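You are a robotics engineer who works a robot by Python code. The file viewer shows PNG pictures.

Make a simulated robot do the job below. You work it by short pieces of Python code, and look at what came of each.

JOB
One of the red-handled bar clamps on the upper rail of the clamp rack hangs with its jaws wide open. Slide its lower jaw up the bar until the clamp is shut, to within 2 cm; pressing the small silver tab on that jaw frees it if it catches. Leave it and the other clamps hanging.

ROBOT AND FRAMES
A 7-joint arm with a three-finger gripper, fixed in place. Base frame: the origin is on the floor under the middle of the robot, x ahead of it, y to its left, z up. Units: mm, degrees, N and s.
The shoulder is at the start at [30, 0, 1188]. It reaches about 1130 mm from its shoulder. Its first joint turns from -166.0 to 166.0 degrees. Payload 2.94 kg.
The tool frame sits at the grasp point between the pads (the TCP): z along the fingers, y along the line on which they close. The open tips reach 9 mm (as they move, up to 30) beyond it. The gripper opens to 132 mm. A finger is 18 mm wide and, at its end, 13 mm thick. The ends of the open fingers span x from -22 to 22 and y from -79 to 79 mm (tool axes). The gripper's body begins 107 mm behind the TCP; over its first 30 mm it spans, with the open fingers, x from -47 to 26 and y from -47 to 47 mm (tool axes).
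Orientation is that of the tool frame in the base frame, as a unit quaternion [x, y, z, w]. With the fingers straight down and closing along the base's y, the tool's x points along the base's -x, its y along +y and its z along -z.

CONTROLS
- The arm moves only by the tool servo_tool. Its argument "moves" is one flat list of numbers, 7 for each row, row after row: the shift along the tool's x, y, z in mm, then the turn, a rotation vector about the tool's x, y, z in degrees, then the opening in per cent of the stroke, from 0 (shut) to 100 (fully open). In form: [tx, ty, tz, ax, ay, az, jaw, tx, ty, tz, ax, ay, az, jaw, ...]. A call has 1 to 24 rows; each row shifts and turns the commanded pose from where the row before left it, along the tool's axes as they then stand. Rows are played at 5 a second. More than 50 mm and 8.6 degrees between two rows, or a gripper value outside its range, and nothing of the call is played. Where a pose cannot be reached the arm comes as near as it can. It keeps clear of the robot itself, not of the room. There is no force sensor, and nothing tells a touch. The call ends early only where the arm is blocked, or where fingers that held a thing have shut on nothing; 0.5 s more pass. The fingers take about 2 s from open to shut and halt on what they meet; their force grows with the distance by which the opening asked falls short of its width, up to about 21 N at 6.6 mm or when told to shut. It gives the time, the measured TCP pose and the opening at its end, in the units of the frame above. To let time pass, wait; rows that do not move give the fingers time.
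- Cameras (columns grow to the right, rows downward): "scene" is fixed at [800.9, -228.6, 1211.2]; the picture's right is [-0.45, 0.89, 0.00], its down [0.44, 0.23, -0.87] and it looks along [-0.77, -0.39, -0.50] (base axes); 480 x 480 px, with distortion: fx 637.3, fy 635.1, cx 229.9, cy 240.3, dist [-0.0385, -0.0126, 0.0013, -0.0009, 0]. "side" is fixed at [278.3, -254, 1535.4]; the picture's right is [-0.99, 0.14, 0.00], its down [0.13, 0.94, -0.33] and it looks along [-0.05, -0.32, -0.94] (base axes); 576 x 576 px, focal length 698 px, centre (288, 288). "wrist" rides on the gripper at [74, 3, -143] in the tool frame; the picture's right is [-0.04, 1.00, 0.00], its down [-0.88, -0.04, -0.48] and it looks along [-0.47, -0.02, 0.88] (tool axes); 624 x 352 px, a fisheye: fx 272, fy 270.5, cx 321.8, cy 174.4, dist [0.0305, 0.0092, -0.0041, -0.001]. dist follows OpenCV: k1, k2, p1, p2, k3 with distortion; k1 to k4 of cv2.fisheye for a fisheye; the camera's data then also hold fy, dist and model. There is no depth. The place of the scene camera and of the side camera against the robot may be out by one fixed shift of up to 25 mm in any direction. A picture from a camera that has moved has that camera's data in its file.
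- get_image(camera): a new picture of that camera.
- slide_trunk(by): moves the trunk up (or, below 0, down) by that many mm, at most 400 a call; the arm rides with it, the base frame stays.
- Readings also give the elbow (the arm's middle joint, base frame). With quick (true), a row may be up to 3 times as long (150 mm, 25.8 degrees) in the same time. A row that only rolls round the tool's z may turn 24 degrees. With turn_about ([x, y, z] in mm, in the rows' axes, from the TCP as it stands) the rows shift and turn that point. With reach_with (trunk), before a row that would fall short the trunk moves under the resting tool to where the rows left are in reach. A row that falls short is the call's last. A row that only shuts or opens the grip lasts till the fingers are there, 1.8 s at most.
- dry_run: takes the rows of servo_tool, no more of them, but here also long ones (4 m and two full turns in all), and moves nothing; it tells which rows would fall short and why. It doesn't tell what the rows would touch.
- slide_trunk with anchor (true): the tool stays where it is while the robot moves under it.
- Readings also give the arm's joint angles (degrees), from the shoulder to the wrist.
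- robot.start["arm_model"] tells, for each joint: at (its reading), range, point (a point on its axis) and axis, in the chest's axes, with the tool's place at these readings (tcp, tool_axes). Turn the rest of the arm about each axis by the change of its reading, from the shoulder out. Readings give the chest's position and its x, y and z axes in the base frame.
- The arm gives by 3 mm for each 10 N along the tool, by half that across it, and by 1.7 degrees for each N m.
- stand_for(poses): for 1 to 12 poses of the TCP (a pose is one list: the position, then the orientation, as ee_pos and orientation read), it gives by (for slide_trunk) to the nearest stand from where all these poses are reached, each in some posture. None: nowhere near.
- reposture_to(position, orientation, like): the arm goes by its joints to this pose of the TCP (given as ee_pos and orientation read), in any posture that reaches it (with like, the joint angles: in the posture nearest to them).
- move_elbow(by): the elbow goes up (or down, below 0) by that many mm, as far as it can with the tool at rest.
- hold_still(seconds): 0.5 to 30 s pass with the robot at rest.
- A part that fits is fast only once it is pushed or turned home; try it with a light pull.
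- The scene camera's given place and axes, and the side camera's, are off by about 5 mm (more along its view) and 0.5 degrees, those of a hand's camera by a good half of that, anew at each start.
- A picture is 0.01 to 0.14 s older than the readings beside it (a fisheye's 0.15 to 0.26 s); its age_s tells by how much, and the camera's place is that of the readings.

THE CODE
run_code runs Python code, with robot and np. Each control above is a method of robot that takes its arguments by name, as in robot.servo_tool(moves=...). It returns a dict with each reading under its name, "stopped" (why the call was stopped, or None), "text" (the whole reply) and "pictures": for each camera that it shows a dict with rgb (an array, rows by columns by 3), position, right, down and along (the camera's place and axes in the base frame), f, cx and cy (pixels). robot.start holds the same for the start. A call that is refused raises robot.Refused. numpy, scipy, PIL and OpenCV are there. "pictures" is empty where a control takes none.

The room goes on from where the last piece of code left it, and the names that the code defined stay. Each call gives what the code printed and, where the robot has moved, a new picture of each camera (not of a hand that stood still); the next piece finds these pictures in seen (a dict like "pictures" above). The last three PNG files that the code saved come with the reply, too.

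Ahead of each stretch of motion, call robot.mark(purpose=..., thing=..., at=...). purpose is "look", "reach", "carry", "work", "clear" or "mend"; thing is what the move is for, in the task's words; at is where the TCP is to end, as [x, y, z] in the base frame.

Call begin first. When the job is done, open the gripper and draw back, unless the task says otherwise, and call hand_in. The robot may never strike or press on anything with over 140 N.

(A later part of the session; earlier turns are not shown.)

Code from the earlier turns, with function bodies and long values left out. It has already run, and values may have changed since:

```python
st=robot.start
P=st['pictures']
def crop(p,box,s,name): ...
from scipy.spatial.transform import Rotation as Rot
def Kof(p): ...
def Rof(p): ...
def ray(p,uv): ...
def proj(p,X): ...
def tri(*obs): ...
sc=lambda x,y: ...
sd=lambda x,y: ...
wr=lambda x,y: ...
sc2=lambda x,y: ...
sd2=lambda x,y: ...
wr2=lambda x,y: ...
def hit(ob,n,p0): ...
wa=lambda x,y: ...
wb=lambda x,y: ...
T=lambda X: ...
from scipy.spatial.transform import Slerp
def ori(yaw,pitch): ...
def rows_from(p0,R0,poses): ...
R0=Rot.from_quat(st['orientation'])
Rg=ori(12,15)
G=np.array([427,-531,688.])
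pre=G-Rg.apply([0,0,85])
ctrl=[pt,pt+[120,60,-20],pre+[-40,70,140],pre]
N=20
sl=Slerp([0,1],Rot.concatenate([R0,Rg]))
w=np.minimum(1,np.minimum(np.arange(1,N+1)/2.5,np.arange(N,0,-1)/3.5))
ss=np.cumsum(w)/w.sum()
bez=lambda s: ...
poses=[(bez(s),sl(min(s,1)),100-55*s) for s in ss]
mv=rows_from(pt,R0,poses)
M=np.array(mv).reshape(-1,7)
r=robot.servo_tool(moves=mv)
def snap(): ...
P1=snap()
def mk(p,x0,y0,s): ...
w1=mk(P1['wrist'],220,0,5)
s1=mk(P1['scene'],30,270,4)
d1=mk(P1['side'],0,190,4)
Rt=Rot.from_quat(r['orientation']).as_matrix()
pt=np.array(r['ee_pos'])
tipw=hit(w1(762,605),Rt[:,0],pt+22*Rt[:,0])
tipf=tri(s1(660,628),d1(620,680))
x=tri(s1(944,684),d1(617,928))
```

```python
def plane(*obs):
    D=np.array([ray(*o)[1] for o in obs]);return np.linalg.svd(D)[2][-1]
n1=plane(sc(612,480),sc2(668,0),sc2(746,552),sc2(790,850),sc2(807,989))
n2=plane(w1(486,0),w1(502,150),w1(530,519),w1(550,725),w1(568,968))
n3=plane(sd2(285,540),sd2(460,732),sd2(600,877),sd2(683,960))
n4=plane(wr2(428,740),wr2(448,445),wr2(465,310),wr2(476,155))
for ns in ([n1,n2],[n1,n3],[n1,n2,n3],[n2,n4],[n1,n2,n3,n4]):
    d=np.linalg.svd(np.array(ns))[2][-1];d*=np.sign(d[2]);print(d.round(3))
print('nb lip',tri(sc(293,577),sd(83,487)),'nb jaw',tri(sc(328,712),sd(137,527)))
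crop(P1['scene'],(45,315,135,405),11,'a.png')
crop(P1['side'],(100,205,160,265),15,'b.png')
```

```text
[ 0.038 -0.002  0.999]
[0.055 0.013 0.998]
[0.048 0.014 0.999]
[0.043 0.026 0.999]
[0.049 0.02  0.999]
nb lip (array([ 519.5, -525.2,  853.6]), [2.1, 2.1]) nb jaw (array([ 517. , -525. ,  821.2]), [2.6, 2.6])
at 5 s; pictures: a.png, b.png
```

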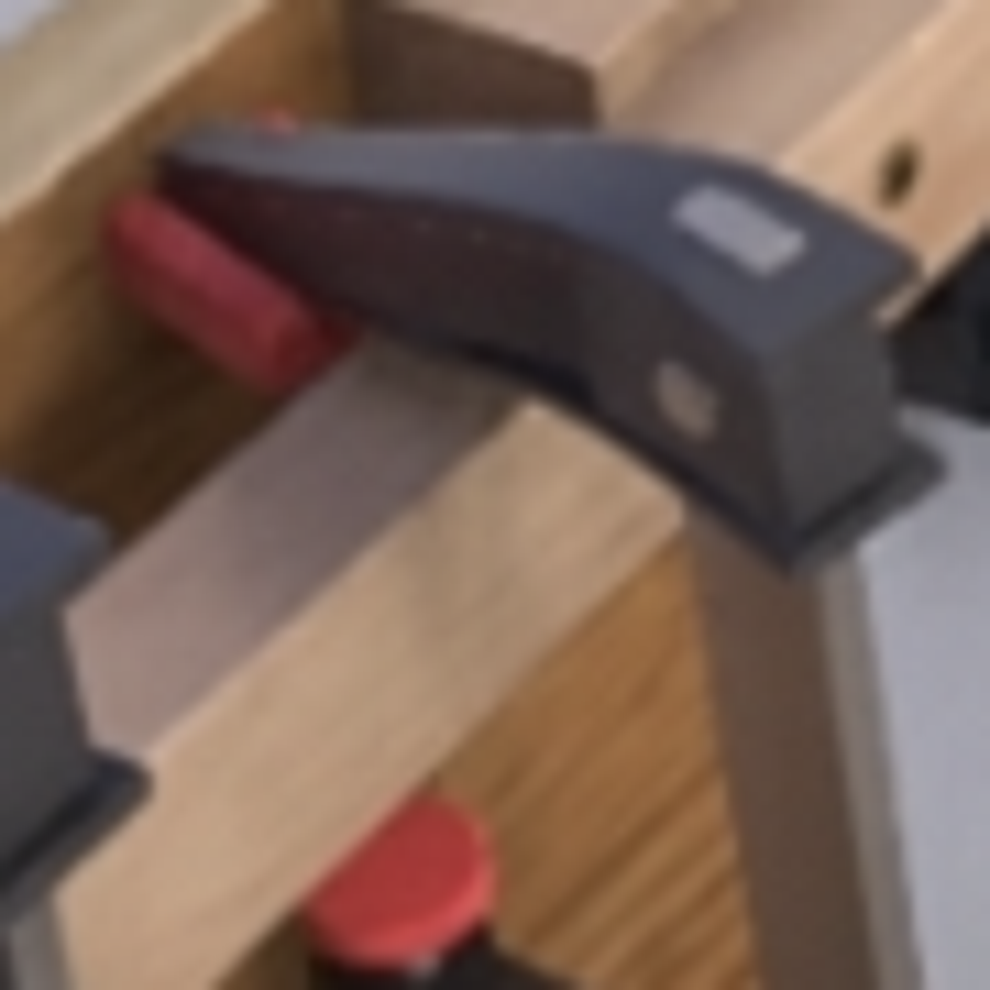

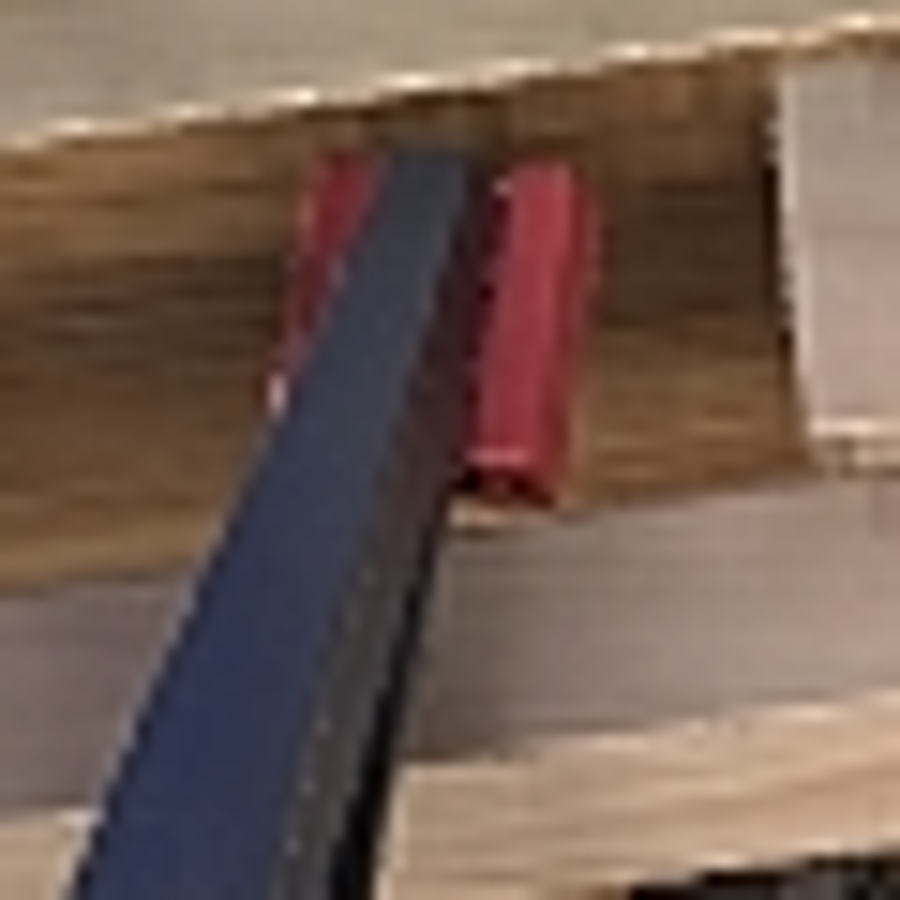

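```python
u=np.array([0.046,0.014,1.]);u/=np.linalg.norm(u)
tilt=Rot.from_rotvec(np.cross([0,0,1],u))
Rg=tilt*ori(12.5,15)
G=np.array([423.8,-532,689.5])
p0=np.array(r['ee_pos']);R0=Rot.from_quat(r['orientation'])
sl=Slerp([0,1],Rot.concatenate([R0,Rg]))
poses=[(p0+(G-p0)*s,sl(min(1,s*1.5)),j) for s,j in zip([.12,.32,.55,.75,.9,.97,1],[44,42,39,36,33,30,28])]+[(G,Rg,0)]
robot.mark(purpose="reach",thing="lower jaw of the open bar clamp",at=[float(v) for v in G])
r=robot.servo_tool(moves=rows_from(p0,R0,poses));print(r['text'],r['stopped'])
P2=snap();r2=r
def show(Pn):
    crop(Pn['wrist'],(200,0,460,260),4,'a.png')
    crop(Pn['scene'],(20,290,230,480),5,'b.png')
    crop(Pn['side'],(60,190,230,390),5,'c.png')
show(P2)
```

```text
t: 7.6
ee_pos: [423.7, -531.4, 691.0]
orientation: [-0.503, 0.601, -0.376, -0.493]
gripper_width: 19.5
joint angles: [31.6, 66.1, 48.5, 52.2, -105.5, 72.8, -15.4]
elbow: [363.2, -205.4, 1146.7]
joints allow a turn about the tool's z of: [200.0, -160.0]
trunk travel left (down, up): [-252.0, 288.0]
chest position: [6.6, -3.3, 1186.6]
chest axes: [[1.0, 0.0, -0.0047], [0.0001, 1.0, 0.0022], [0.0047, -0.0022, 1.0]] None
at 8 s; pictures: scene, wrist, side, a.png, b.png, c.png
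```

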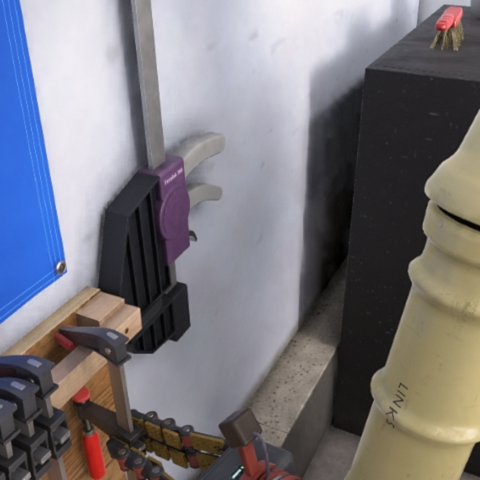

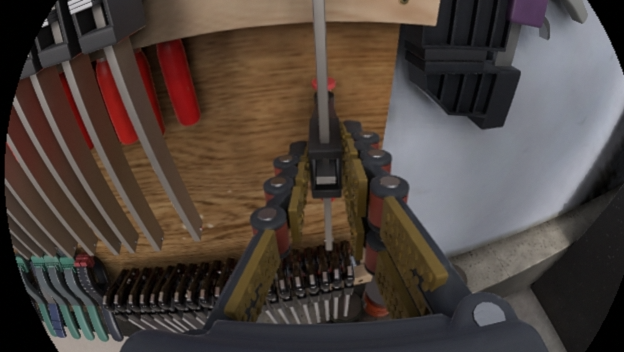

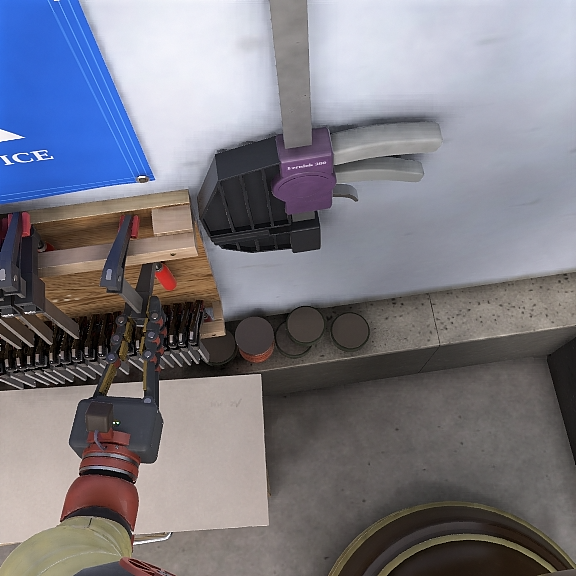

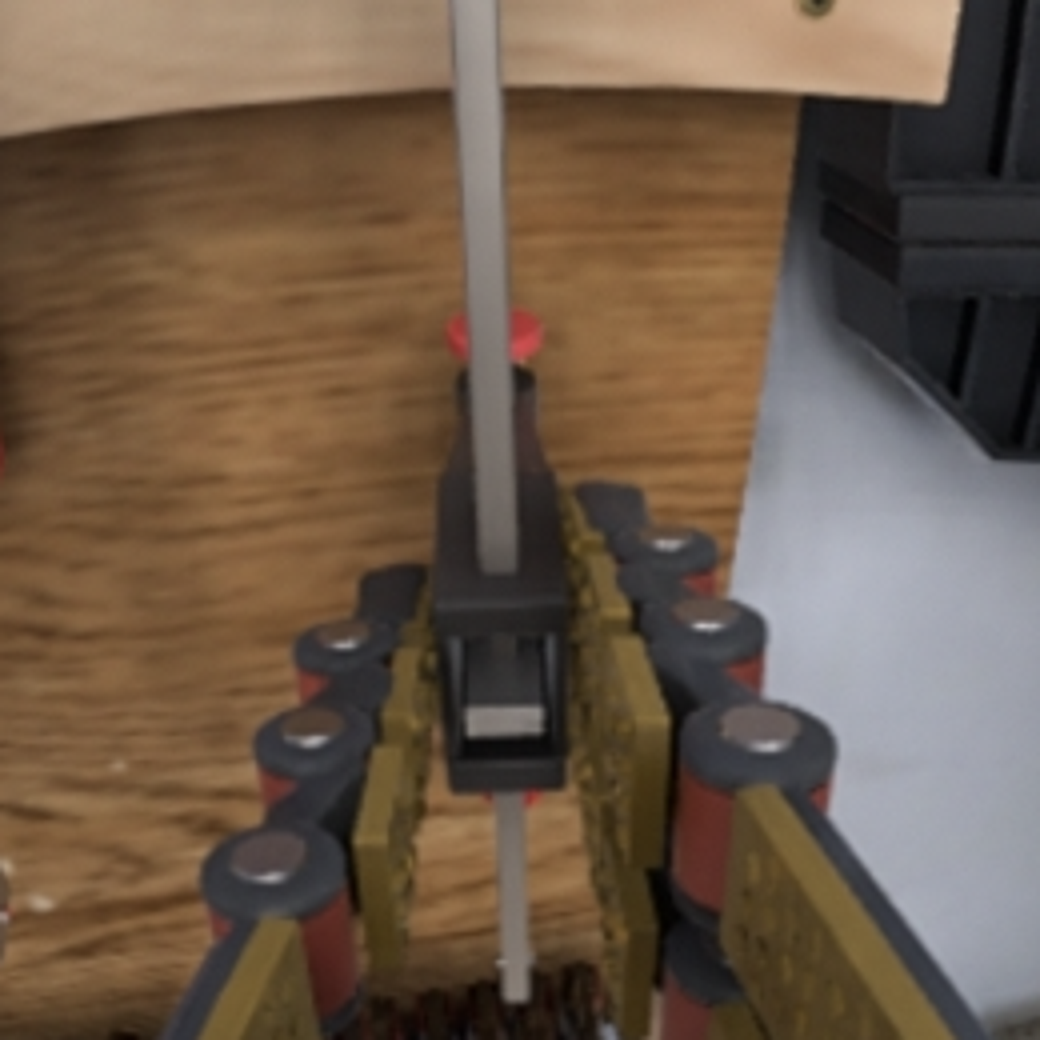

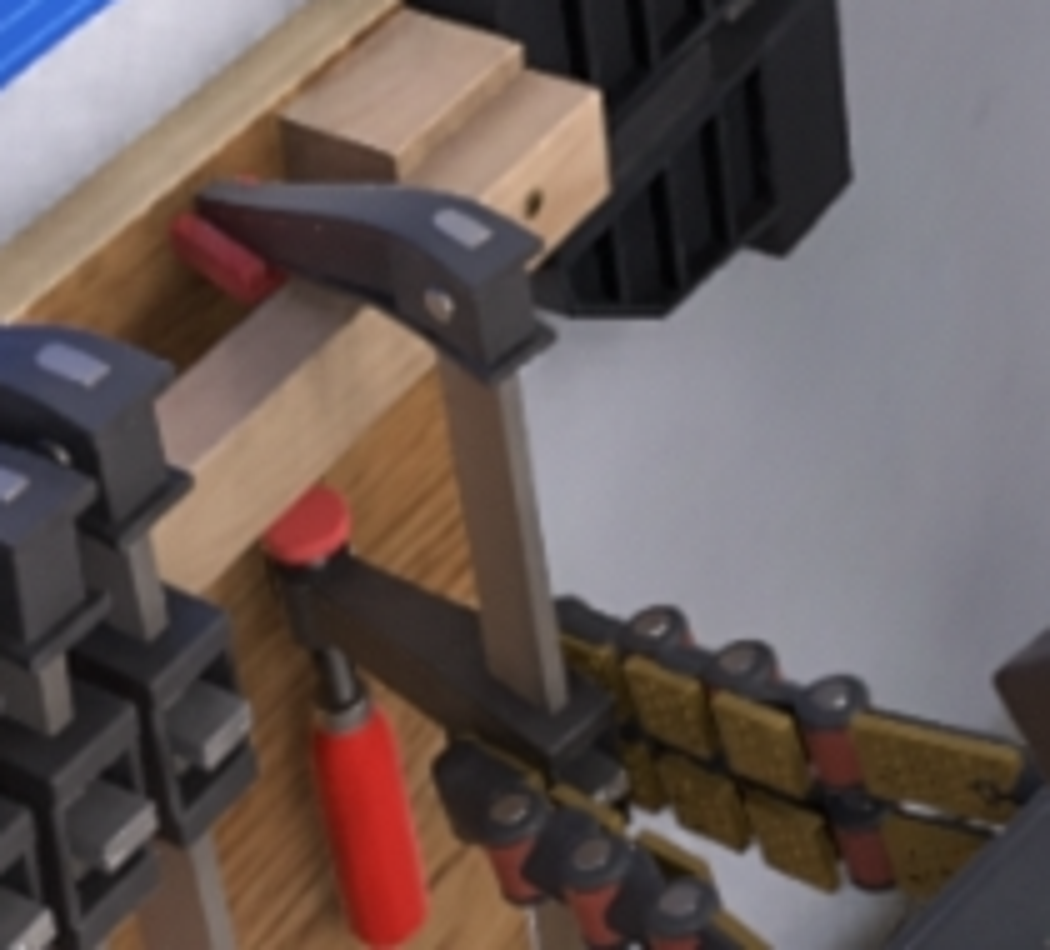

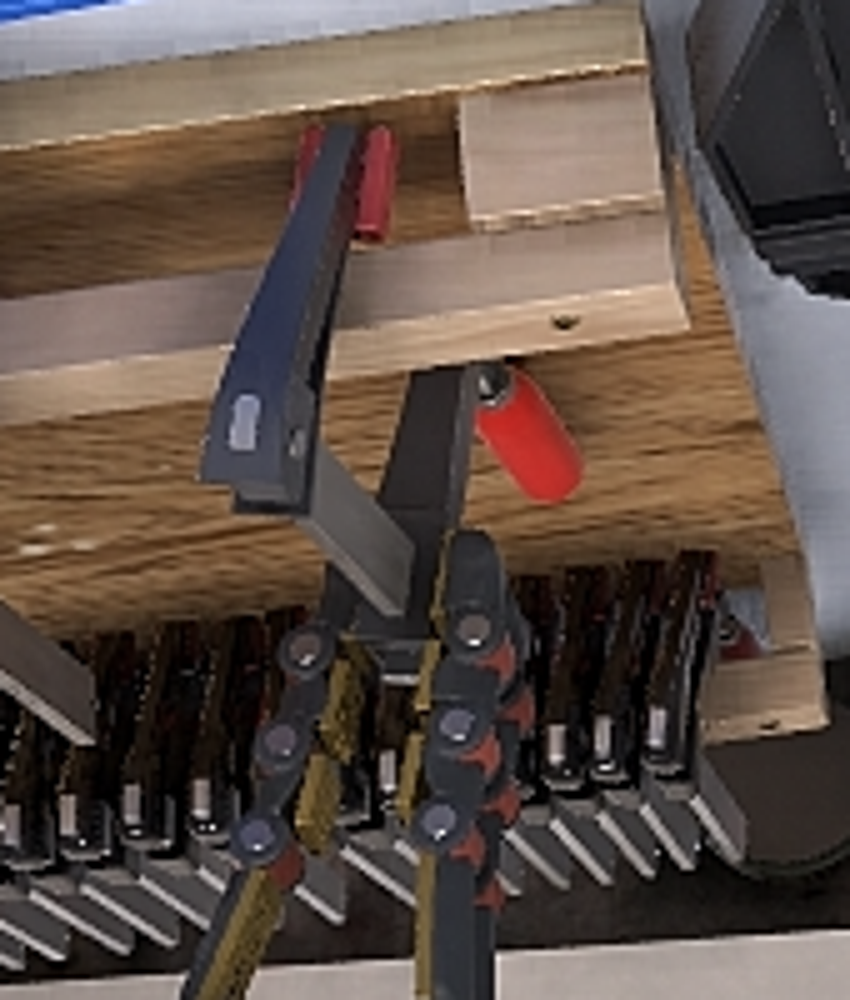

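```python
def slide(steps,jaw=0,d=None):
    global r
    d=u if d is None else d
    Rn=Rot.from_quat(r['orientation']);v=Rn.inv().apply(d);mv=[]
    for s in steps: mv+=[float(a) for a in v*s]+[0,0,0,jaw]
    r=robot.servo_tool(moves=mv);print(r['text'],r['stopped'])
robot.mark(purpose="work",thing="lower jaw of the open bar clamp",at=[float(v) for v in np.array(r['ee_pos'])+u*12])
slide([3,5,4])
P3=snap();r3=r;show(P3)
```

```text
t: 8.6
ee_pos: [425.4, -531.3, 702.2]
orientation: [-0.504, 0.602, -0.376, -0.491]
gripper_width: 19.5
joint angles: [31.5, 63.9, 49.0, 53.8, -105.4, 72.6, -15.4]
elbow: [363.2, -205.1, 1159.3]
joints allow a turn about the tool's z of: [200.0, -160.0]
trunk travel left (down, up): [-252.0, 288.0]
chest position: [6.8, -3.6, 1186.6]
chest axes: [[1.0, 0.0, -0.0049], [0.0, 1.0, 0.0024], [0.0049, -0.0024, 1.0]] None
at 9 s; pictures: scene, wrist, side, a.png, b.png, c.png
```

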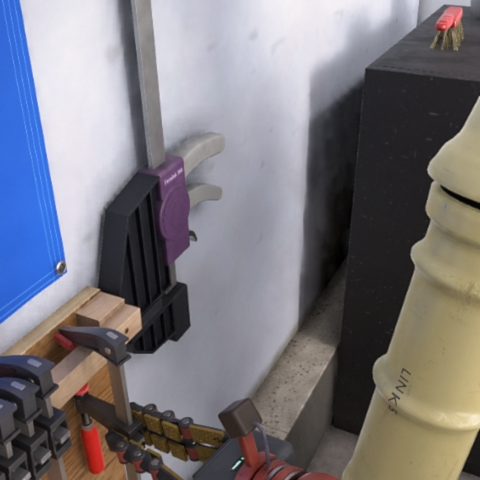

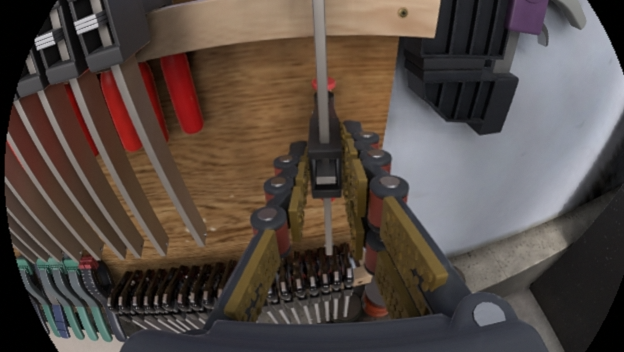

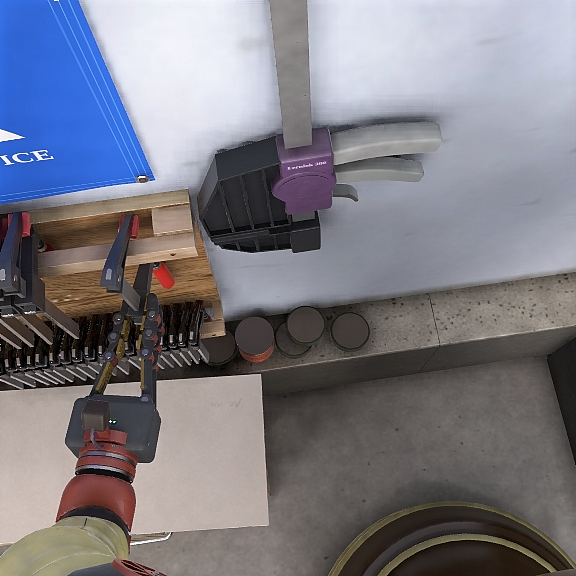

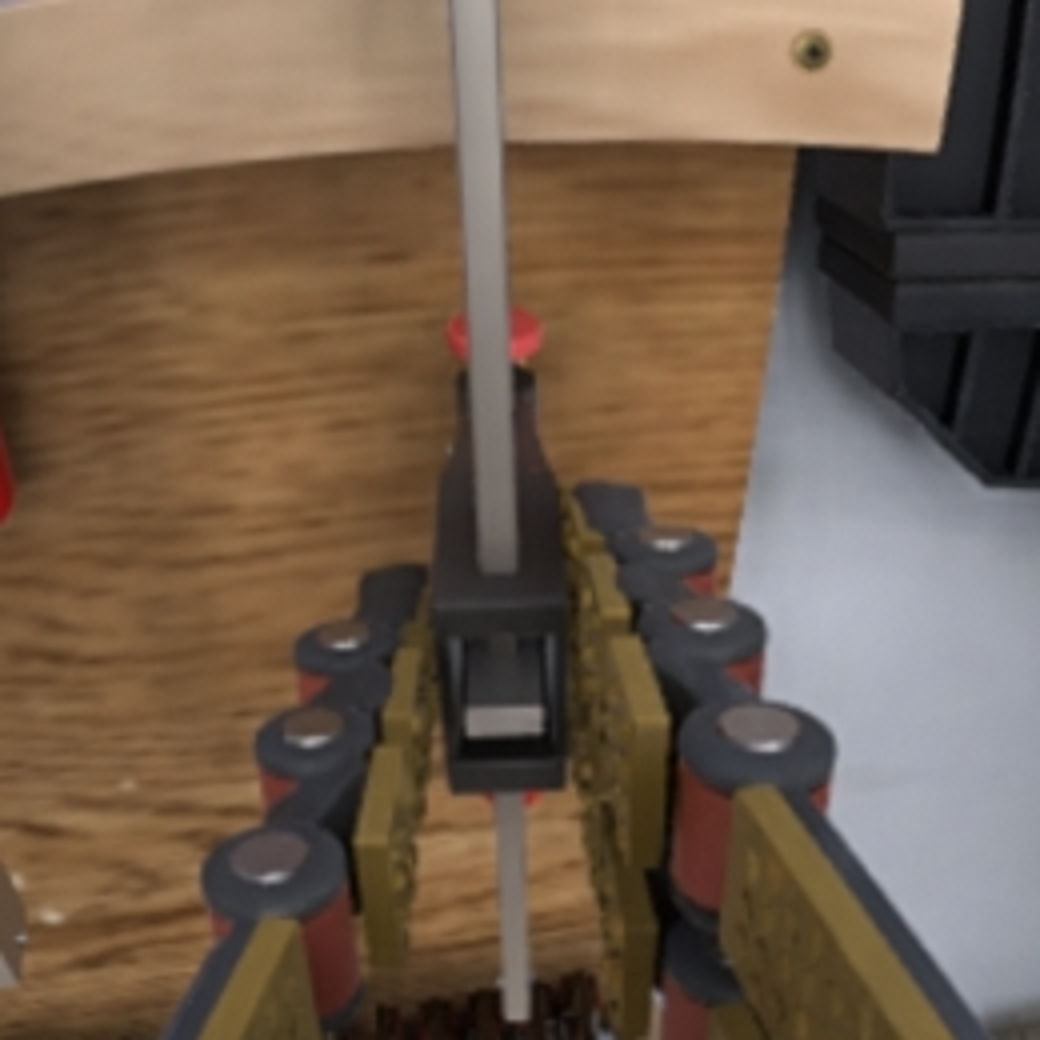

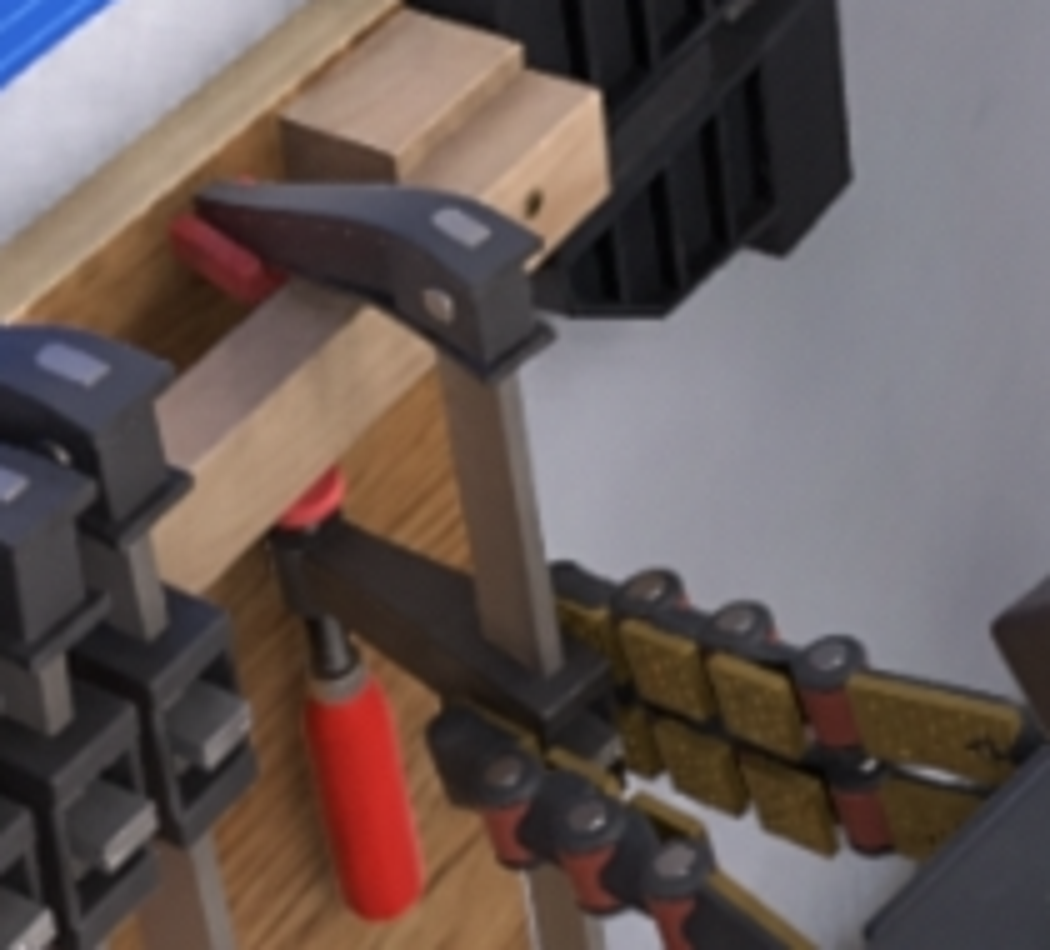

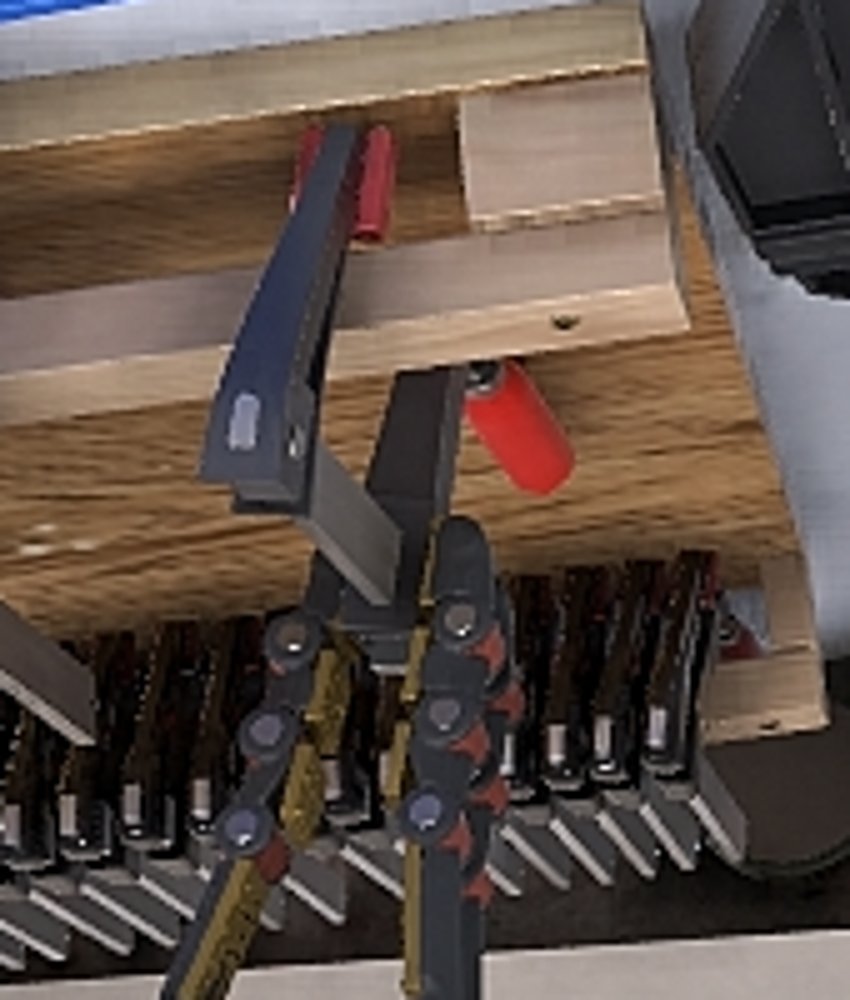

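```python
robot.mark(purpose="work",thing="lower jaw of the open bar clamp",at=[float(v) for v in np.array(r['ee_pos'])+u*53])
slide([4,8,9,9,9,7,4,3])
P4=snap();r4=r;show(P4)
```

```text
t: 10.4
ee_pos: [427.1, -530.8, 754.5]
orientation: [-0.505, 0.603, -0.375, -0.491]
gripper_width: 19.5
joint angles: [31.3, 55.6, 50.6, 59.9, -105.1, 72.3, -16.0]
elbow: [358.8, -204.5, 1213.7]
joints allow a turn about the tool's z of: [210.0, -160.0]
trunk travel left (down, up): [-252.0, 288.0]
chest position: [7.1, -3.8, 1186.5]
chest axes: [[1.0, 0.0001, -0.0052], [0.0, 1.0, 0.0026], [0.0052, -0.0026, 1.0]] None
at 10 s; pictures: scene, wrist, side, a.png, b.png, c.png
```

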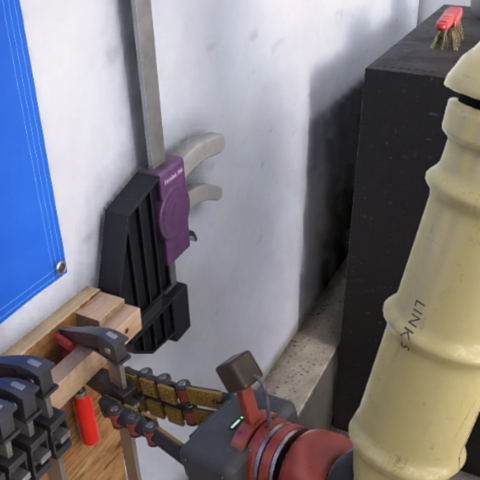

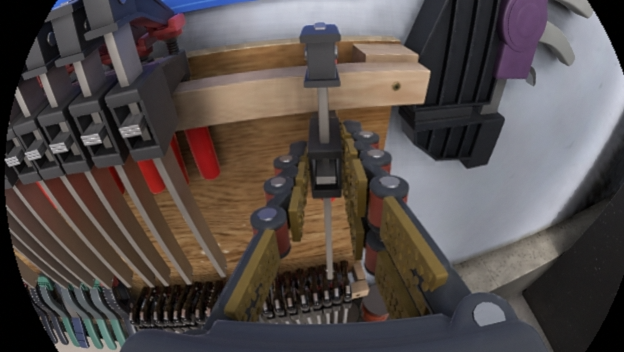

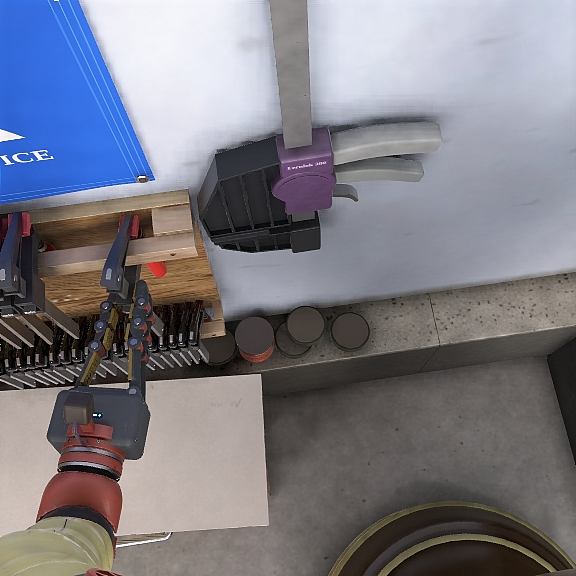

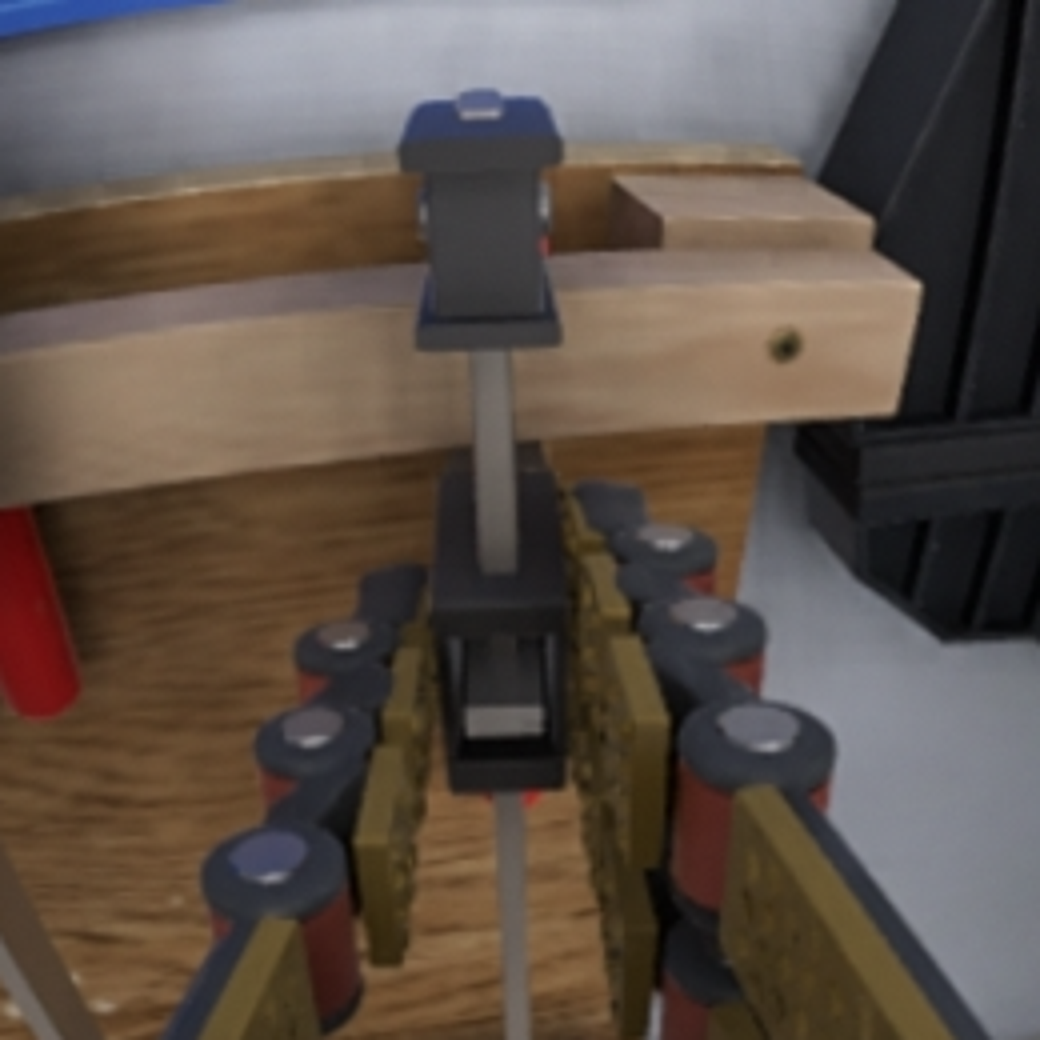

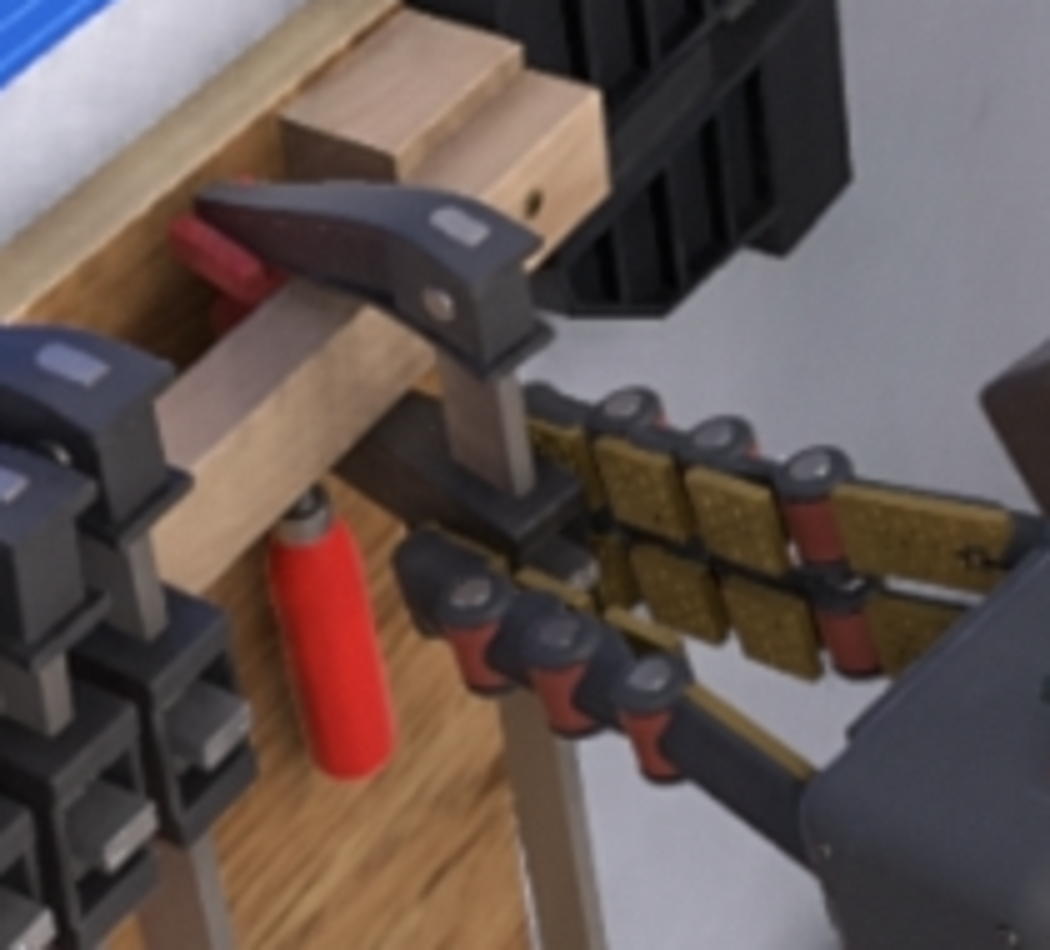

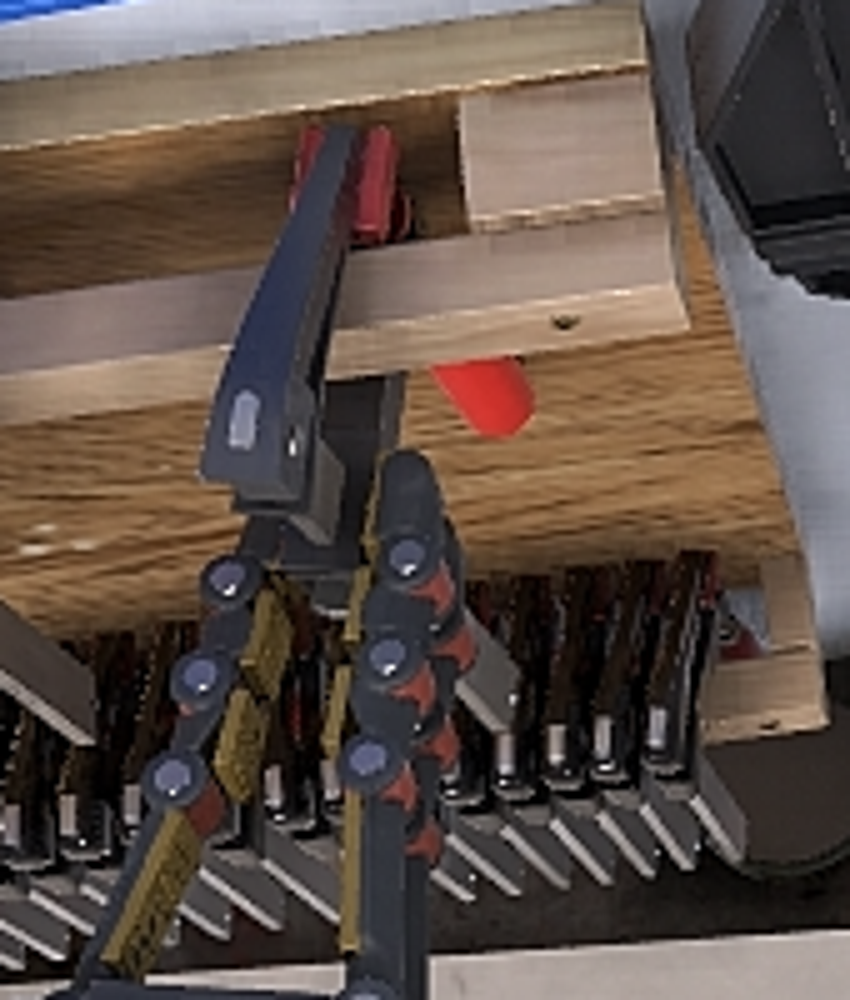

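```python
s4=mk(P4['scene'],20,290,5);w4=mk(P4['wrist'],200,0,4);d4=mk(P4['side'],60,190,5)
s2=mk(P2['scene'],20,290,5);w2=mk(P2['wrist'],200,0,4)
print('rail corner bottom',tri(w4(896,413),s4(609,193)),'top',tri(w4(920,283),s4(599,90)))
print('lip',tri(w4(560,321),s4(553,333)),'jaw',tri(w4(567,598),s4(580,483)),tri(w4(435,602),s4(516,535)))
lp=tri(w2(495,328),s2(306,521));print('lower pad before',lp, 'now',lp[0]+np.array(r4['ee_pos'])-np.array(r2['ee_pos']))
lpn=lp[0]+np.array(r4['ee_pos'])-np.array(r2['ee_pos'])
nn=Rg.apply([0,-1,0])
def avg(cam,n=8):
    ps=[robot.get_image(camera=cam)['pictures'][cam] for _ in range(n)];p=dict(ps[0]);p['rgb']=np.mean([q['rgb'] for q in ps],0);return p
A=avg('scene');B=dict(A);B['rgb']=(255*(A['rgb']/255)**0.6).astype(np.uint8)
crop(B,(45,320,95,370),20,'a.png');crop(B,(75,350,135,410),16,'b.png')
for off in (10,12):
    print(off,hit(s4(172,245),nn,lpn+nn*off),hit(s4(245,303),nn,lpn+nn*off))
print((proj(A,lpn)+.5-[45,320])*20)
A=avg('wrist');B=dict(A);B['rgb']=(255*(A['rgb']/255)**0.7).astype(np.uint8)
crop(B,(80,0,230,170),6,'c.png')
```

```text
rail corner bottom (array([ 334.1, -579.5,  764.3]), [0.9, 0.9]) top (array([ 333.4, -580.8,  791.9]), [1.3, 1.3])
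lip (array([ 419.9, -530.9,  807.4]), [0.2, 0.2]) jaw (array([ 417.4, -529.8,  766.6]), [0.6, 0.6]) (array([ 435.7, -532.3,  767. ]), [0.5, 0.5])
lower pad before (array([ 404.6, -616.9,  709.8]), [1.0, 1.0]) now [ 408.  -616.3  773.3]
10 [ 415.4 -632.3  789. ] [ 420.3 -609.3  785.7]
12 [ 418.2 -629.3  792.1] [ 423.1 -606.5  788.8]
[[557.76862265 624.29234829]]
at 10 s; pictures: a.png, b.png, c.png
```

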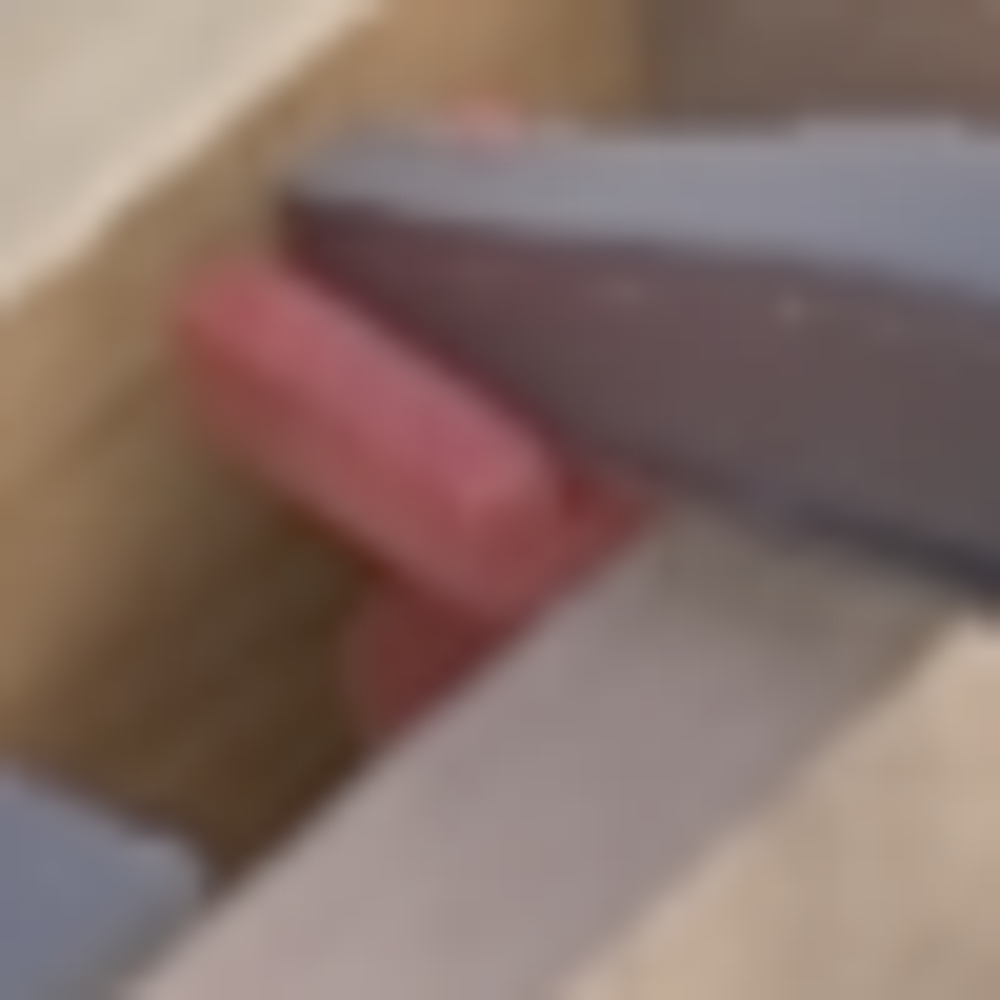

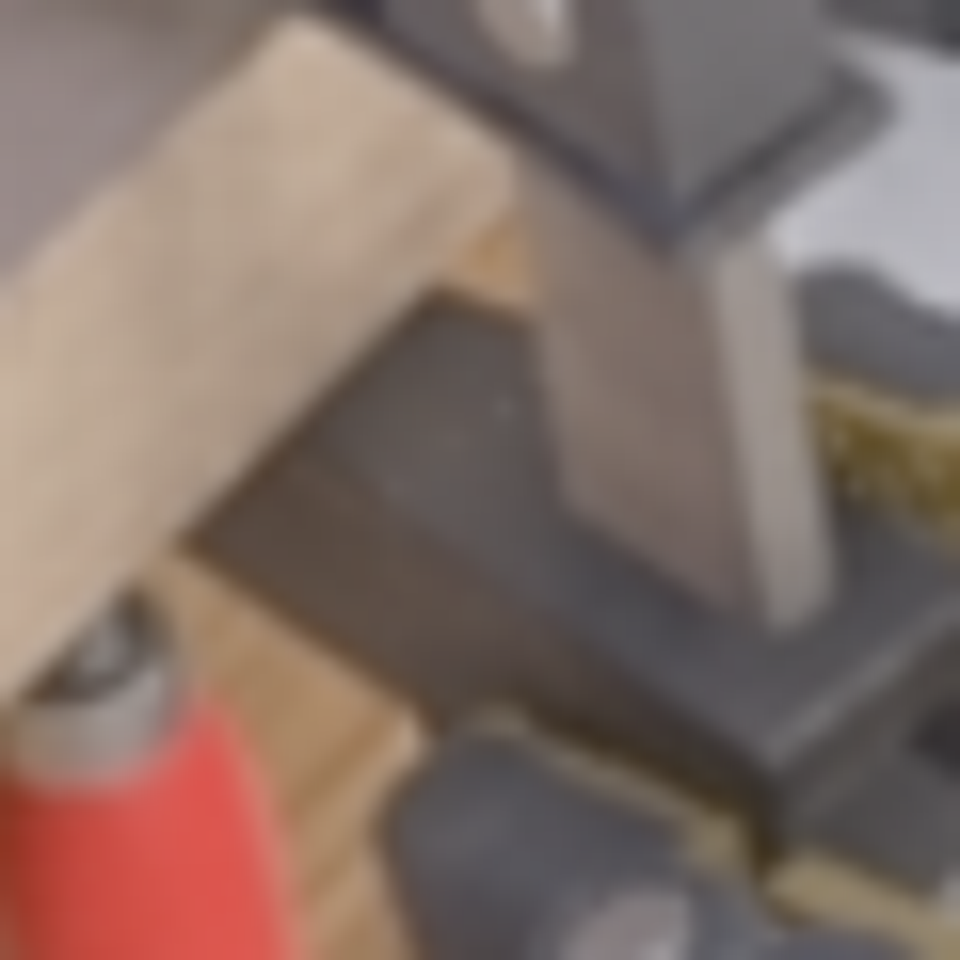

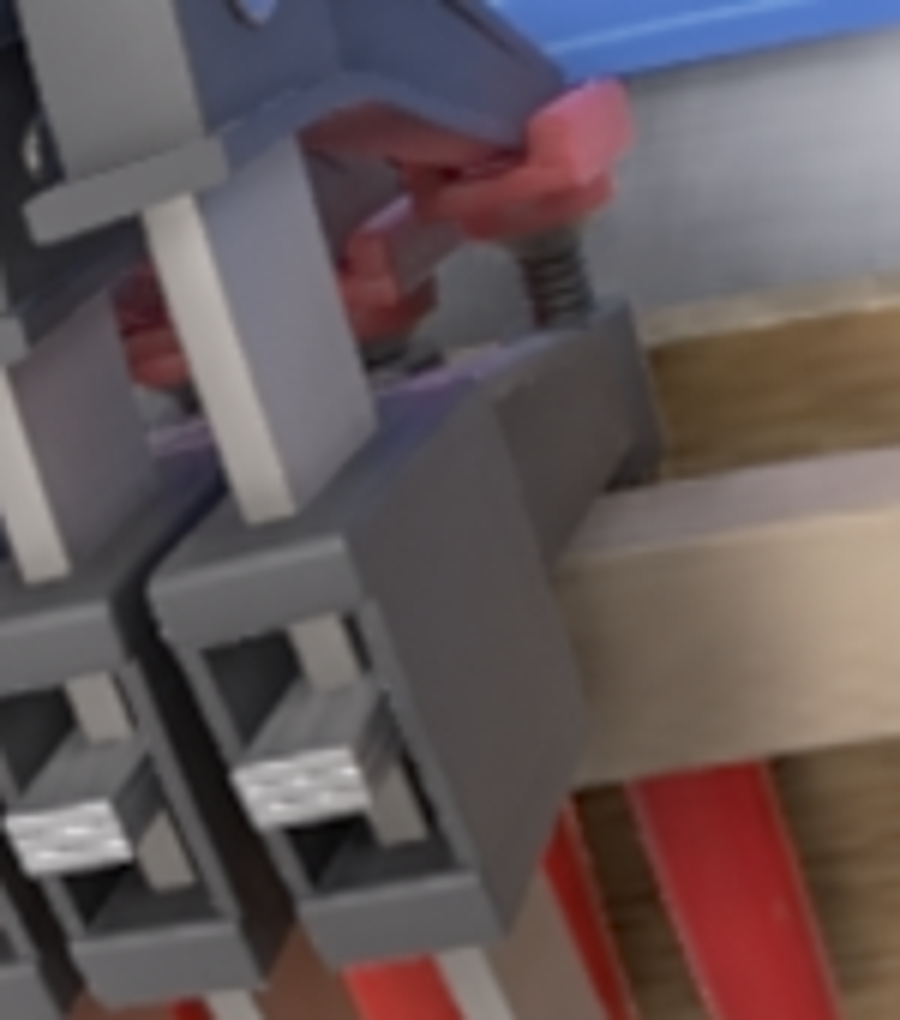

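```python
sb=mk(P4['scene'],75,350,16)
c=np.array([426.5,-531,766.8])
for uv,off in (((435,285),-7.5),((305,425),7.5)):
    print('arm edge',hit(sb(*uv),nn,c+nn*off),'rail edge',hit(sb(*uv),[0,1,0],[0,-579.5,0]))
# arm's far top edge, from the picture before the slide
for uv in ((352,555),(410,582),(478,612)):
    print(hit(s2(*uv),nn,c-(np.array(r4['ee_pos'])-np.array(r2['ee_pos']))-nn*7.5)+np.array(r4['ee_pos'])-np.array(r2['ee_pos']))
print('rail edge by wrist',hit(w4(545,440),[0,1,0],[0,-579.5,0]))
```

```text
arm edge [ 408.1 -578.8  765.2] rail edge [ 407.4 -579.5  764.3]
arm edge [ 423.9 -577.1  766.5] rail edge [ 421.3 -579.5  763.4]
[ 400.4 -612.   757. ]
[ 405.1 -591.6  762. ]
[ 410.5 -568.5  768.1]
rail edge by wrist [ 407.5 -579.5  763.8]
at 10 s; pictures: none, as the robot has not moved
```

```python
robot.mark(purpose="work",thing="lower jaw of the open bar clamp",at=[float(v) for v in np.array(r['ee_pos'])+u*2])
slide([1,1])
P5=snap();r5=r
robot.mark(purpose="clear",thing="lower jaw of the open bar clamp",at=[float(v) for v in r['ee_pos']])
r=robot.servo_tool(moves=[0,0,0,0,0,0,36]);print(r['text'],r['stopped'])
P6=snap();r6=r;show(P6)
crop(P5['wrist'],(200,0,460,260),4,'c.png')
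```

```text
t: 11.0
ee_pos: [428.3, -530.8, 753.1]
orientation: [-0.507, 0.604, -0.374, -0.488]
gripper_width: 19.5
joint angles: [31.4, 55.0, 50.8, 60.4, -105.1, 71.9, -15.9]
elbow: [361.2, -201.9, 1213.0]
joints allow a turn about the tool's z of: [210.0, -160.0]
trunk travel left (down, up): [-252.0, 288.0]
chest position: [6.4, -4.2, 1187.4]
chest axes: [[1.0, 0.0, -0.0058], [0.0, 1.0, 0.0032], [0.0058, -0.0032, 1.0]] None
t: 12.2
ee_pos: [428.3, -531.0, 757.4]
orientation: [-0.504, 0.603, -0.374, -0.492]
gripper_width: 47.2
joint angles: [31.3, 55.4, 50.4, 59.9, -104.6, 72.4, -16.5]
elbow: [361.3, -201.6, 1215.8]
joints allow a turn about the tool's z of: [210.0, -160.0]
trunk travel left (down, up): [-252.0, 288.0]
chest position: [5.1, -2.6, 1187.9]
chest axes: [[1.0, -0.0001, -0.0048], [0.0001, 1.0, 0.0022], [0.0048, -0.0022, 1.0]] None
at 12 s; pictures: scene, wrist, side, a.png, b.png, c.png
```

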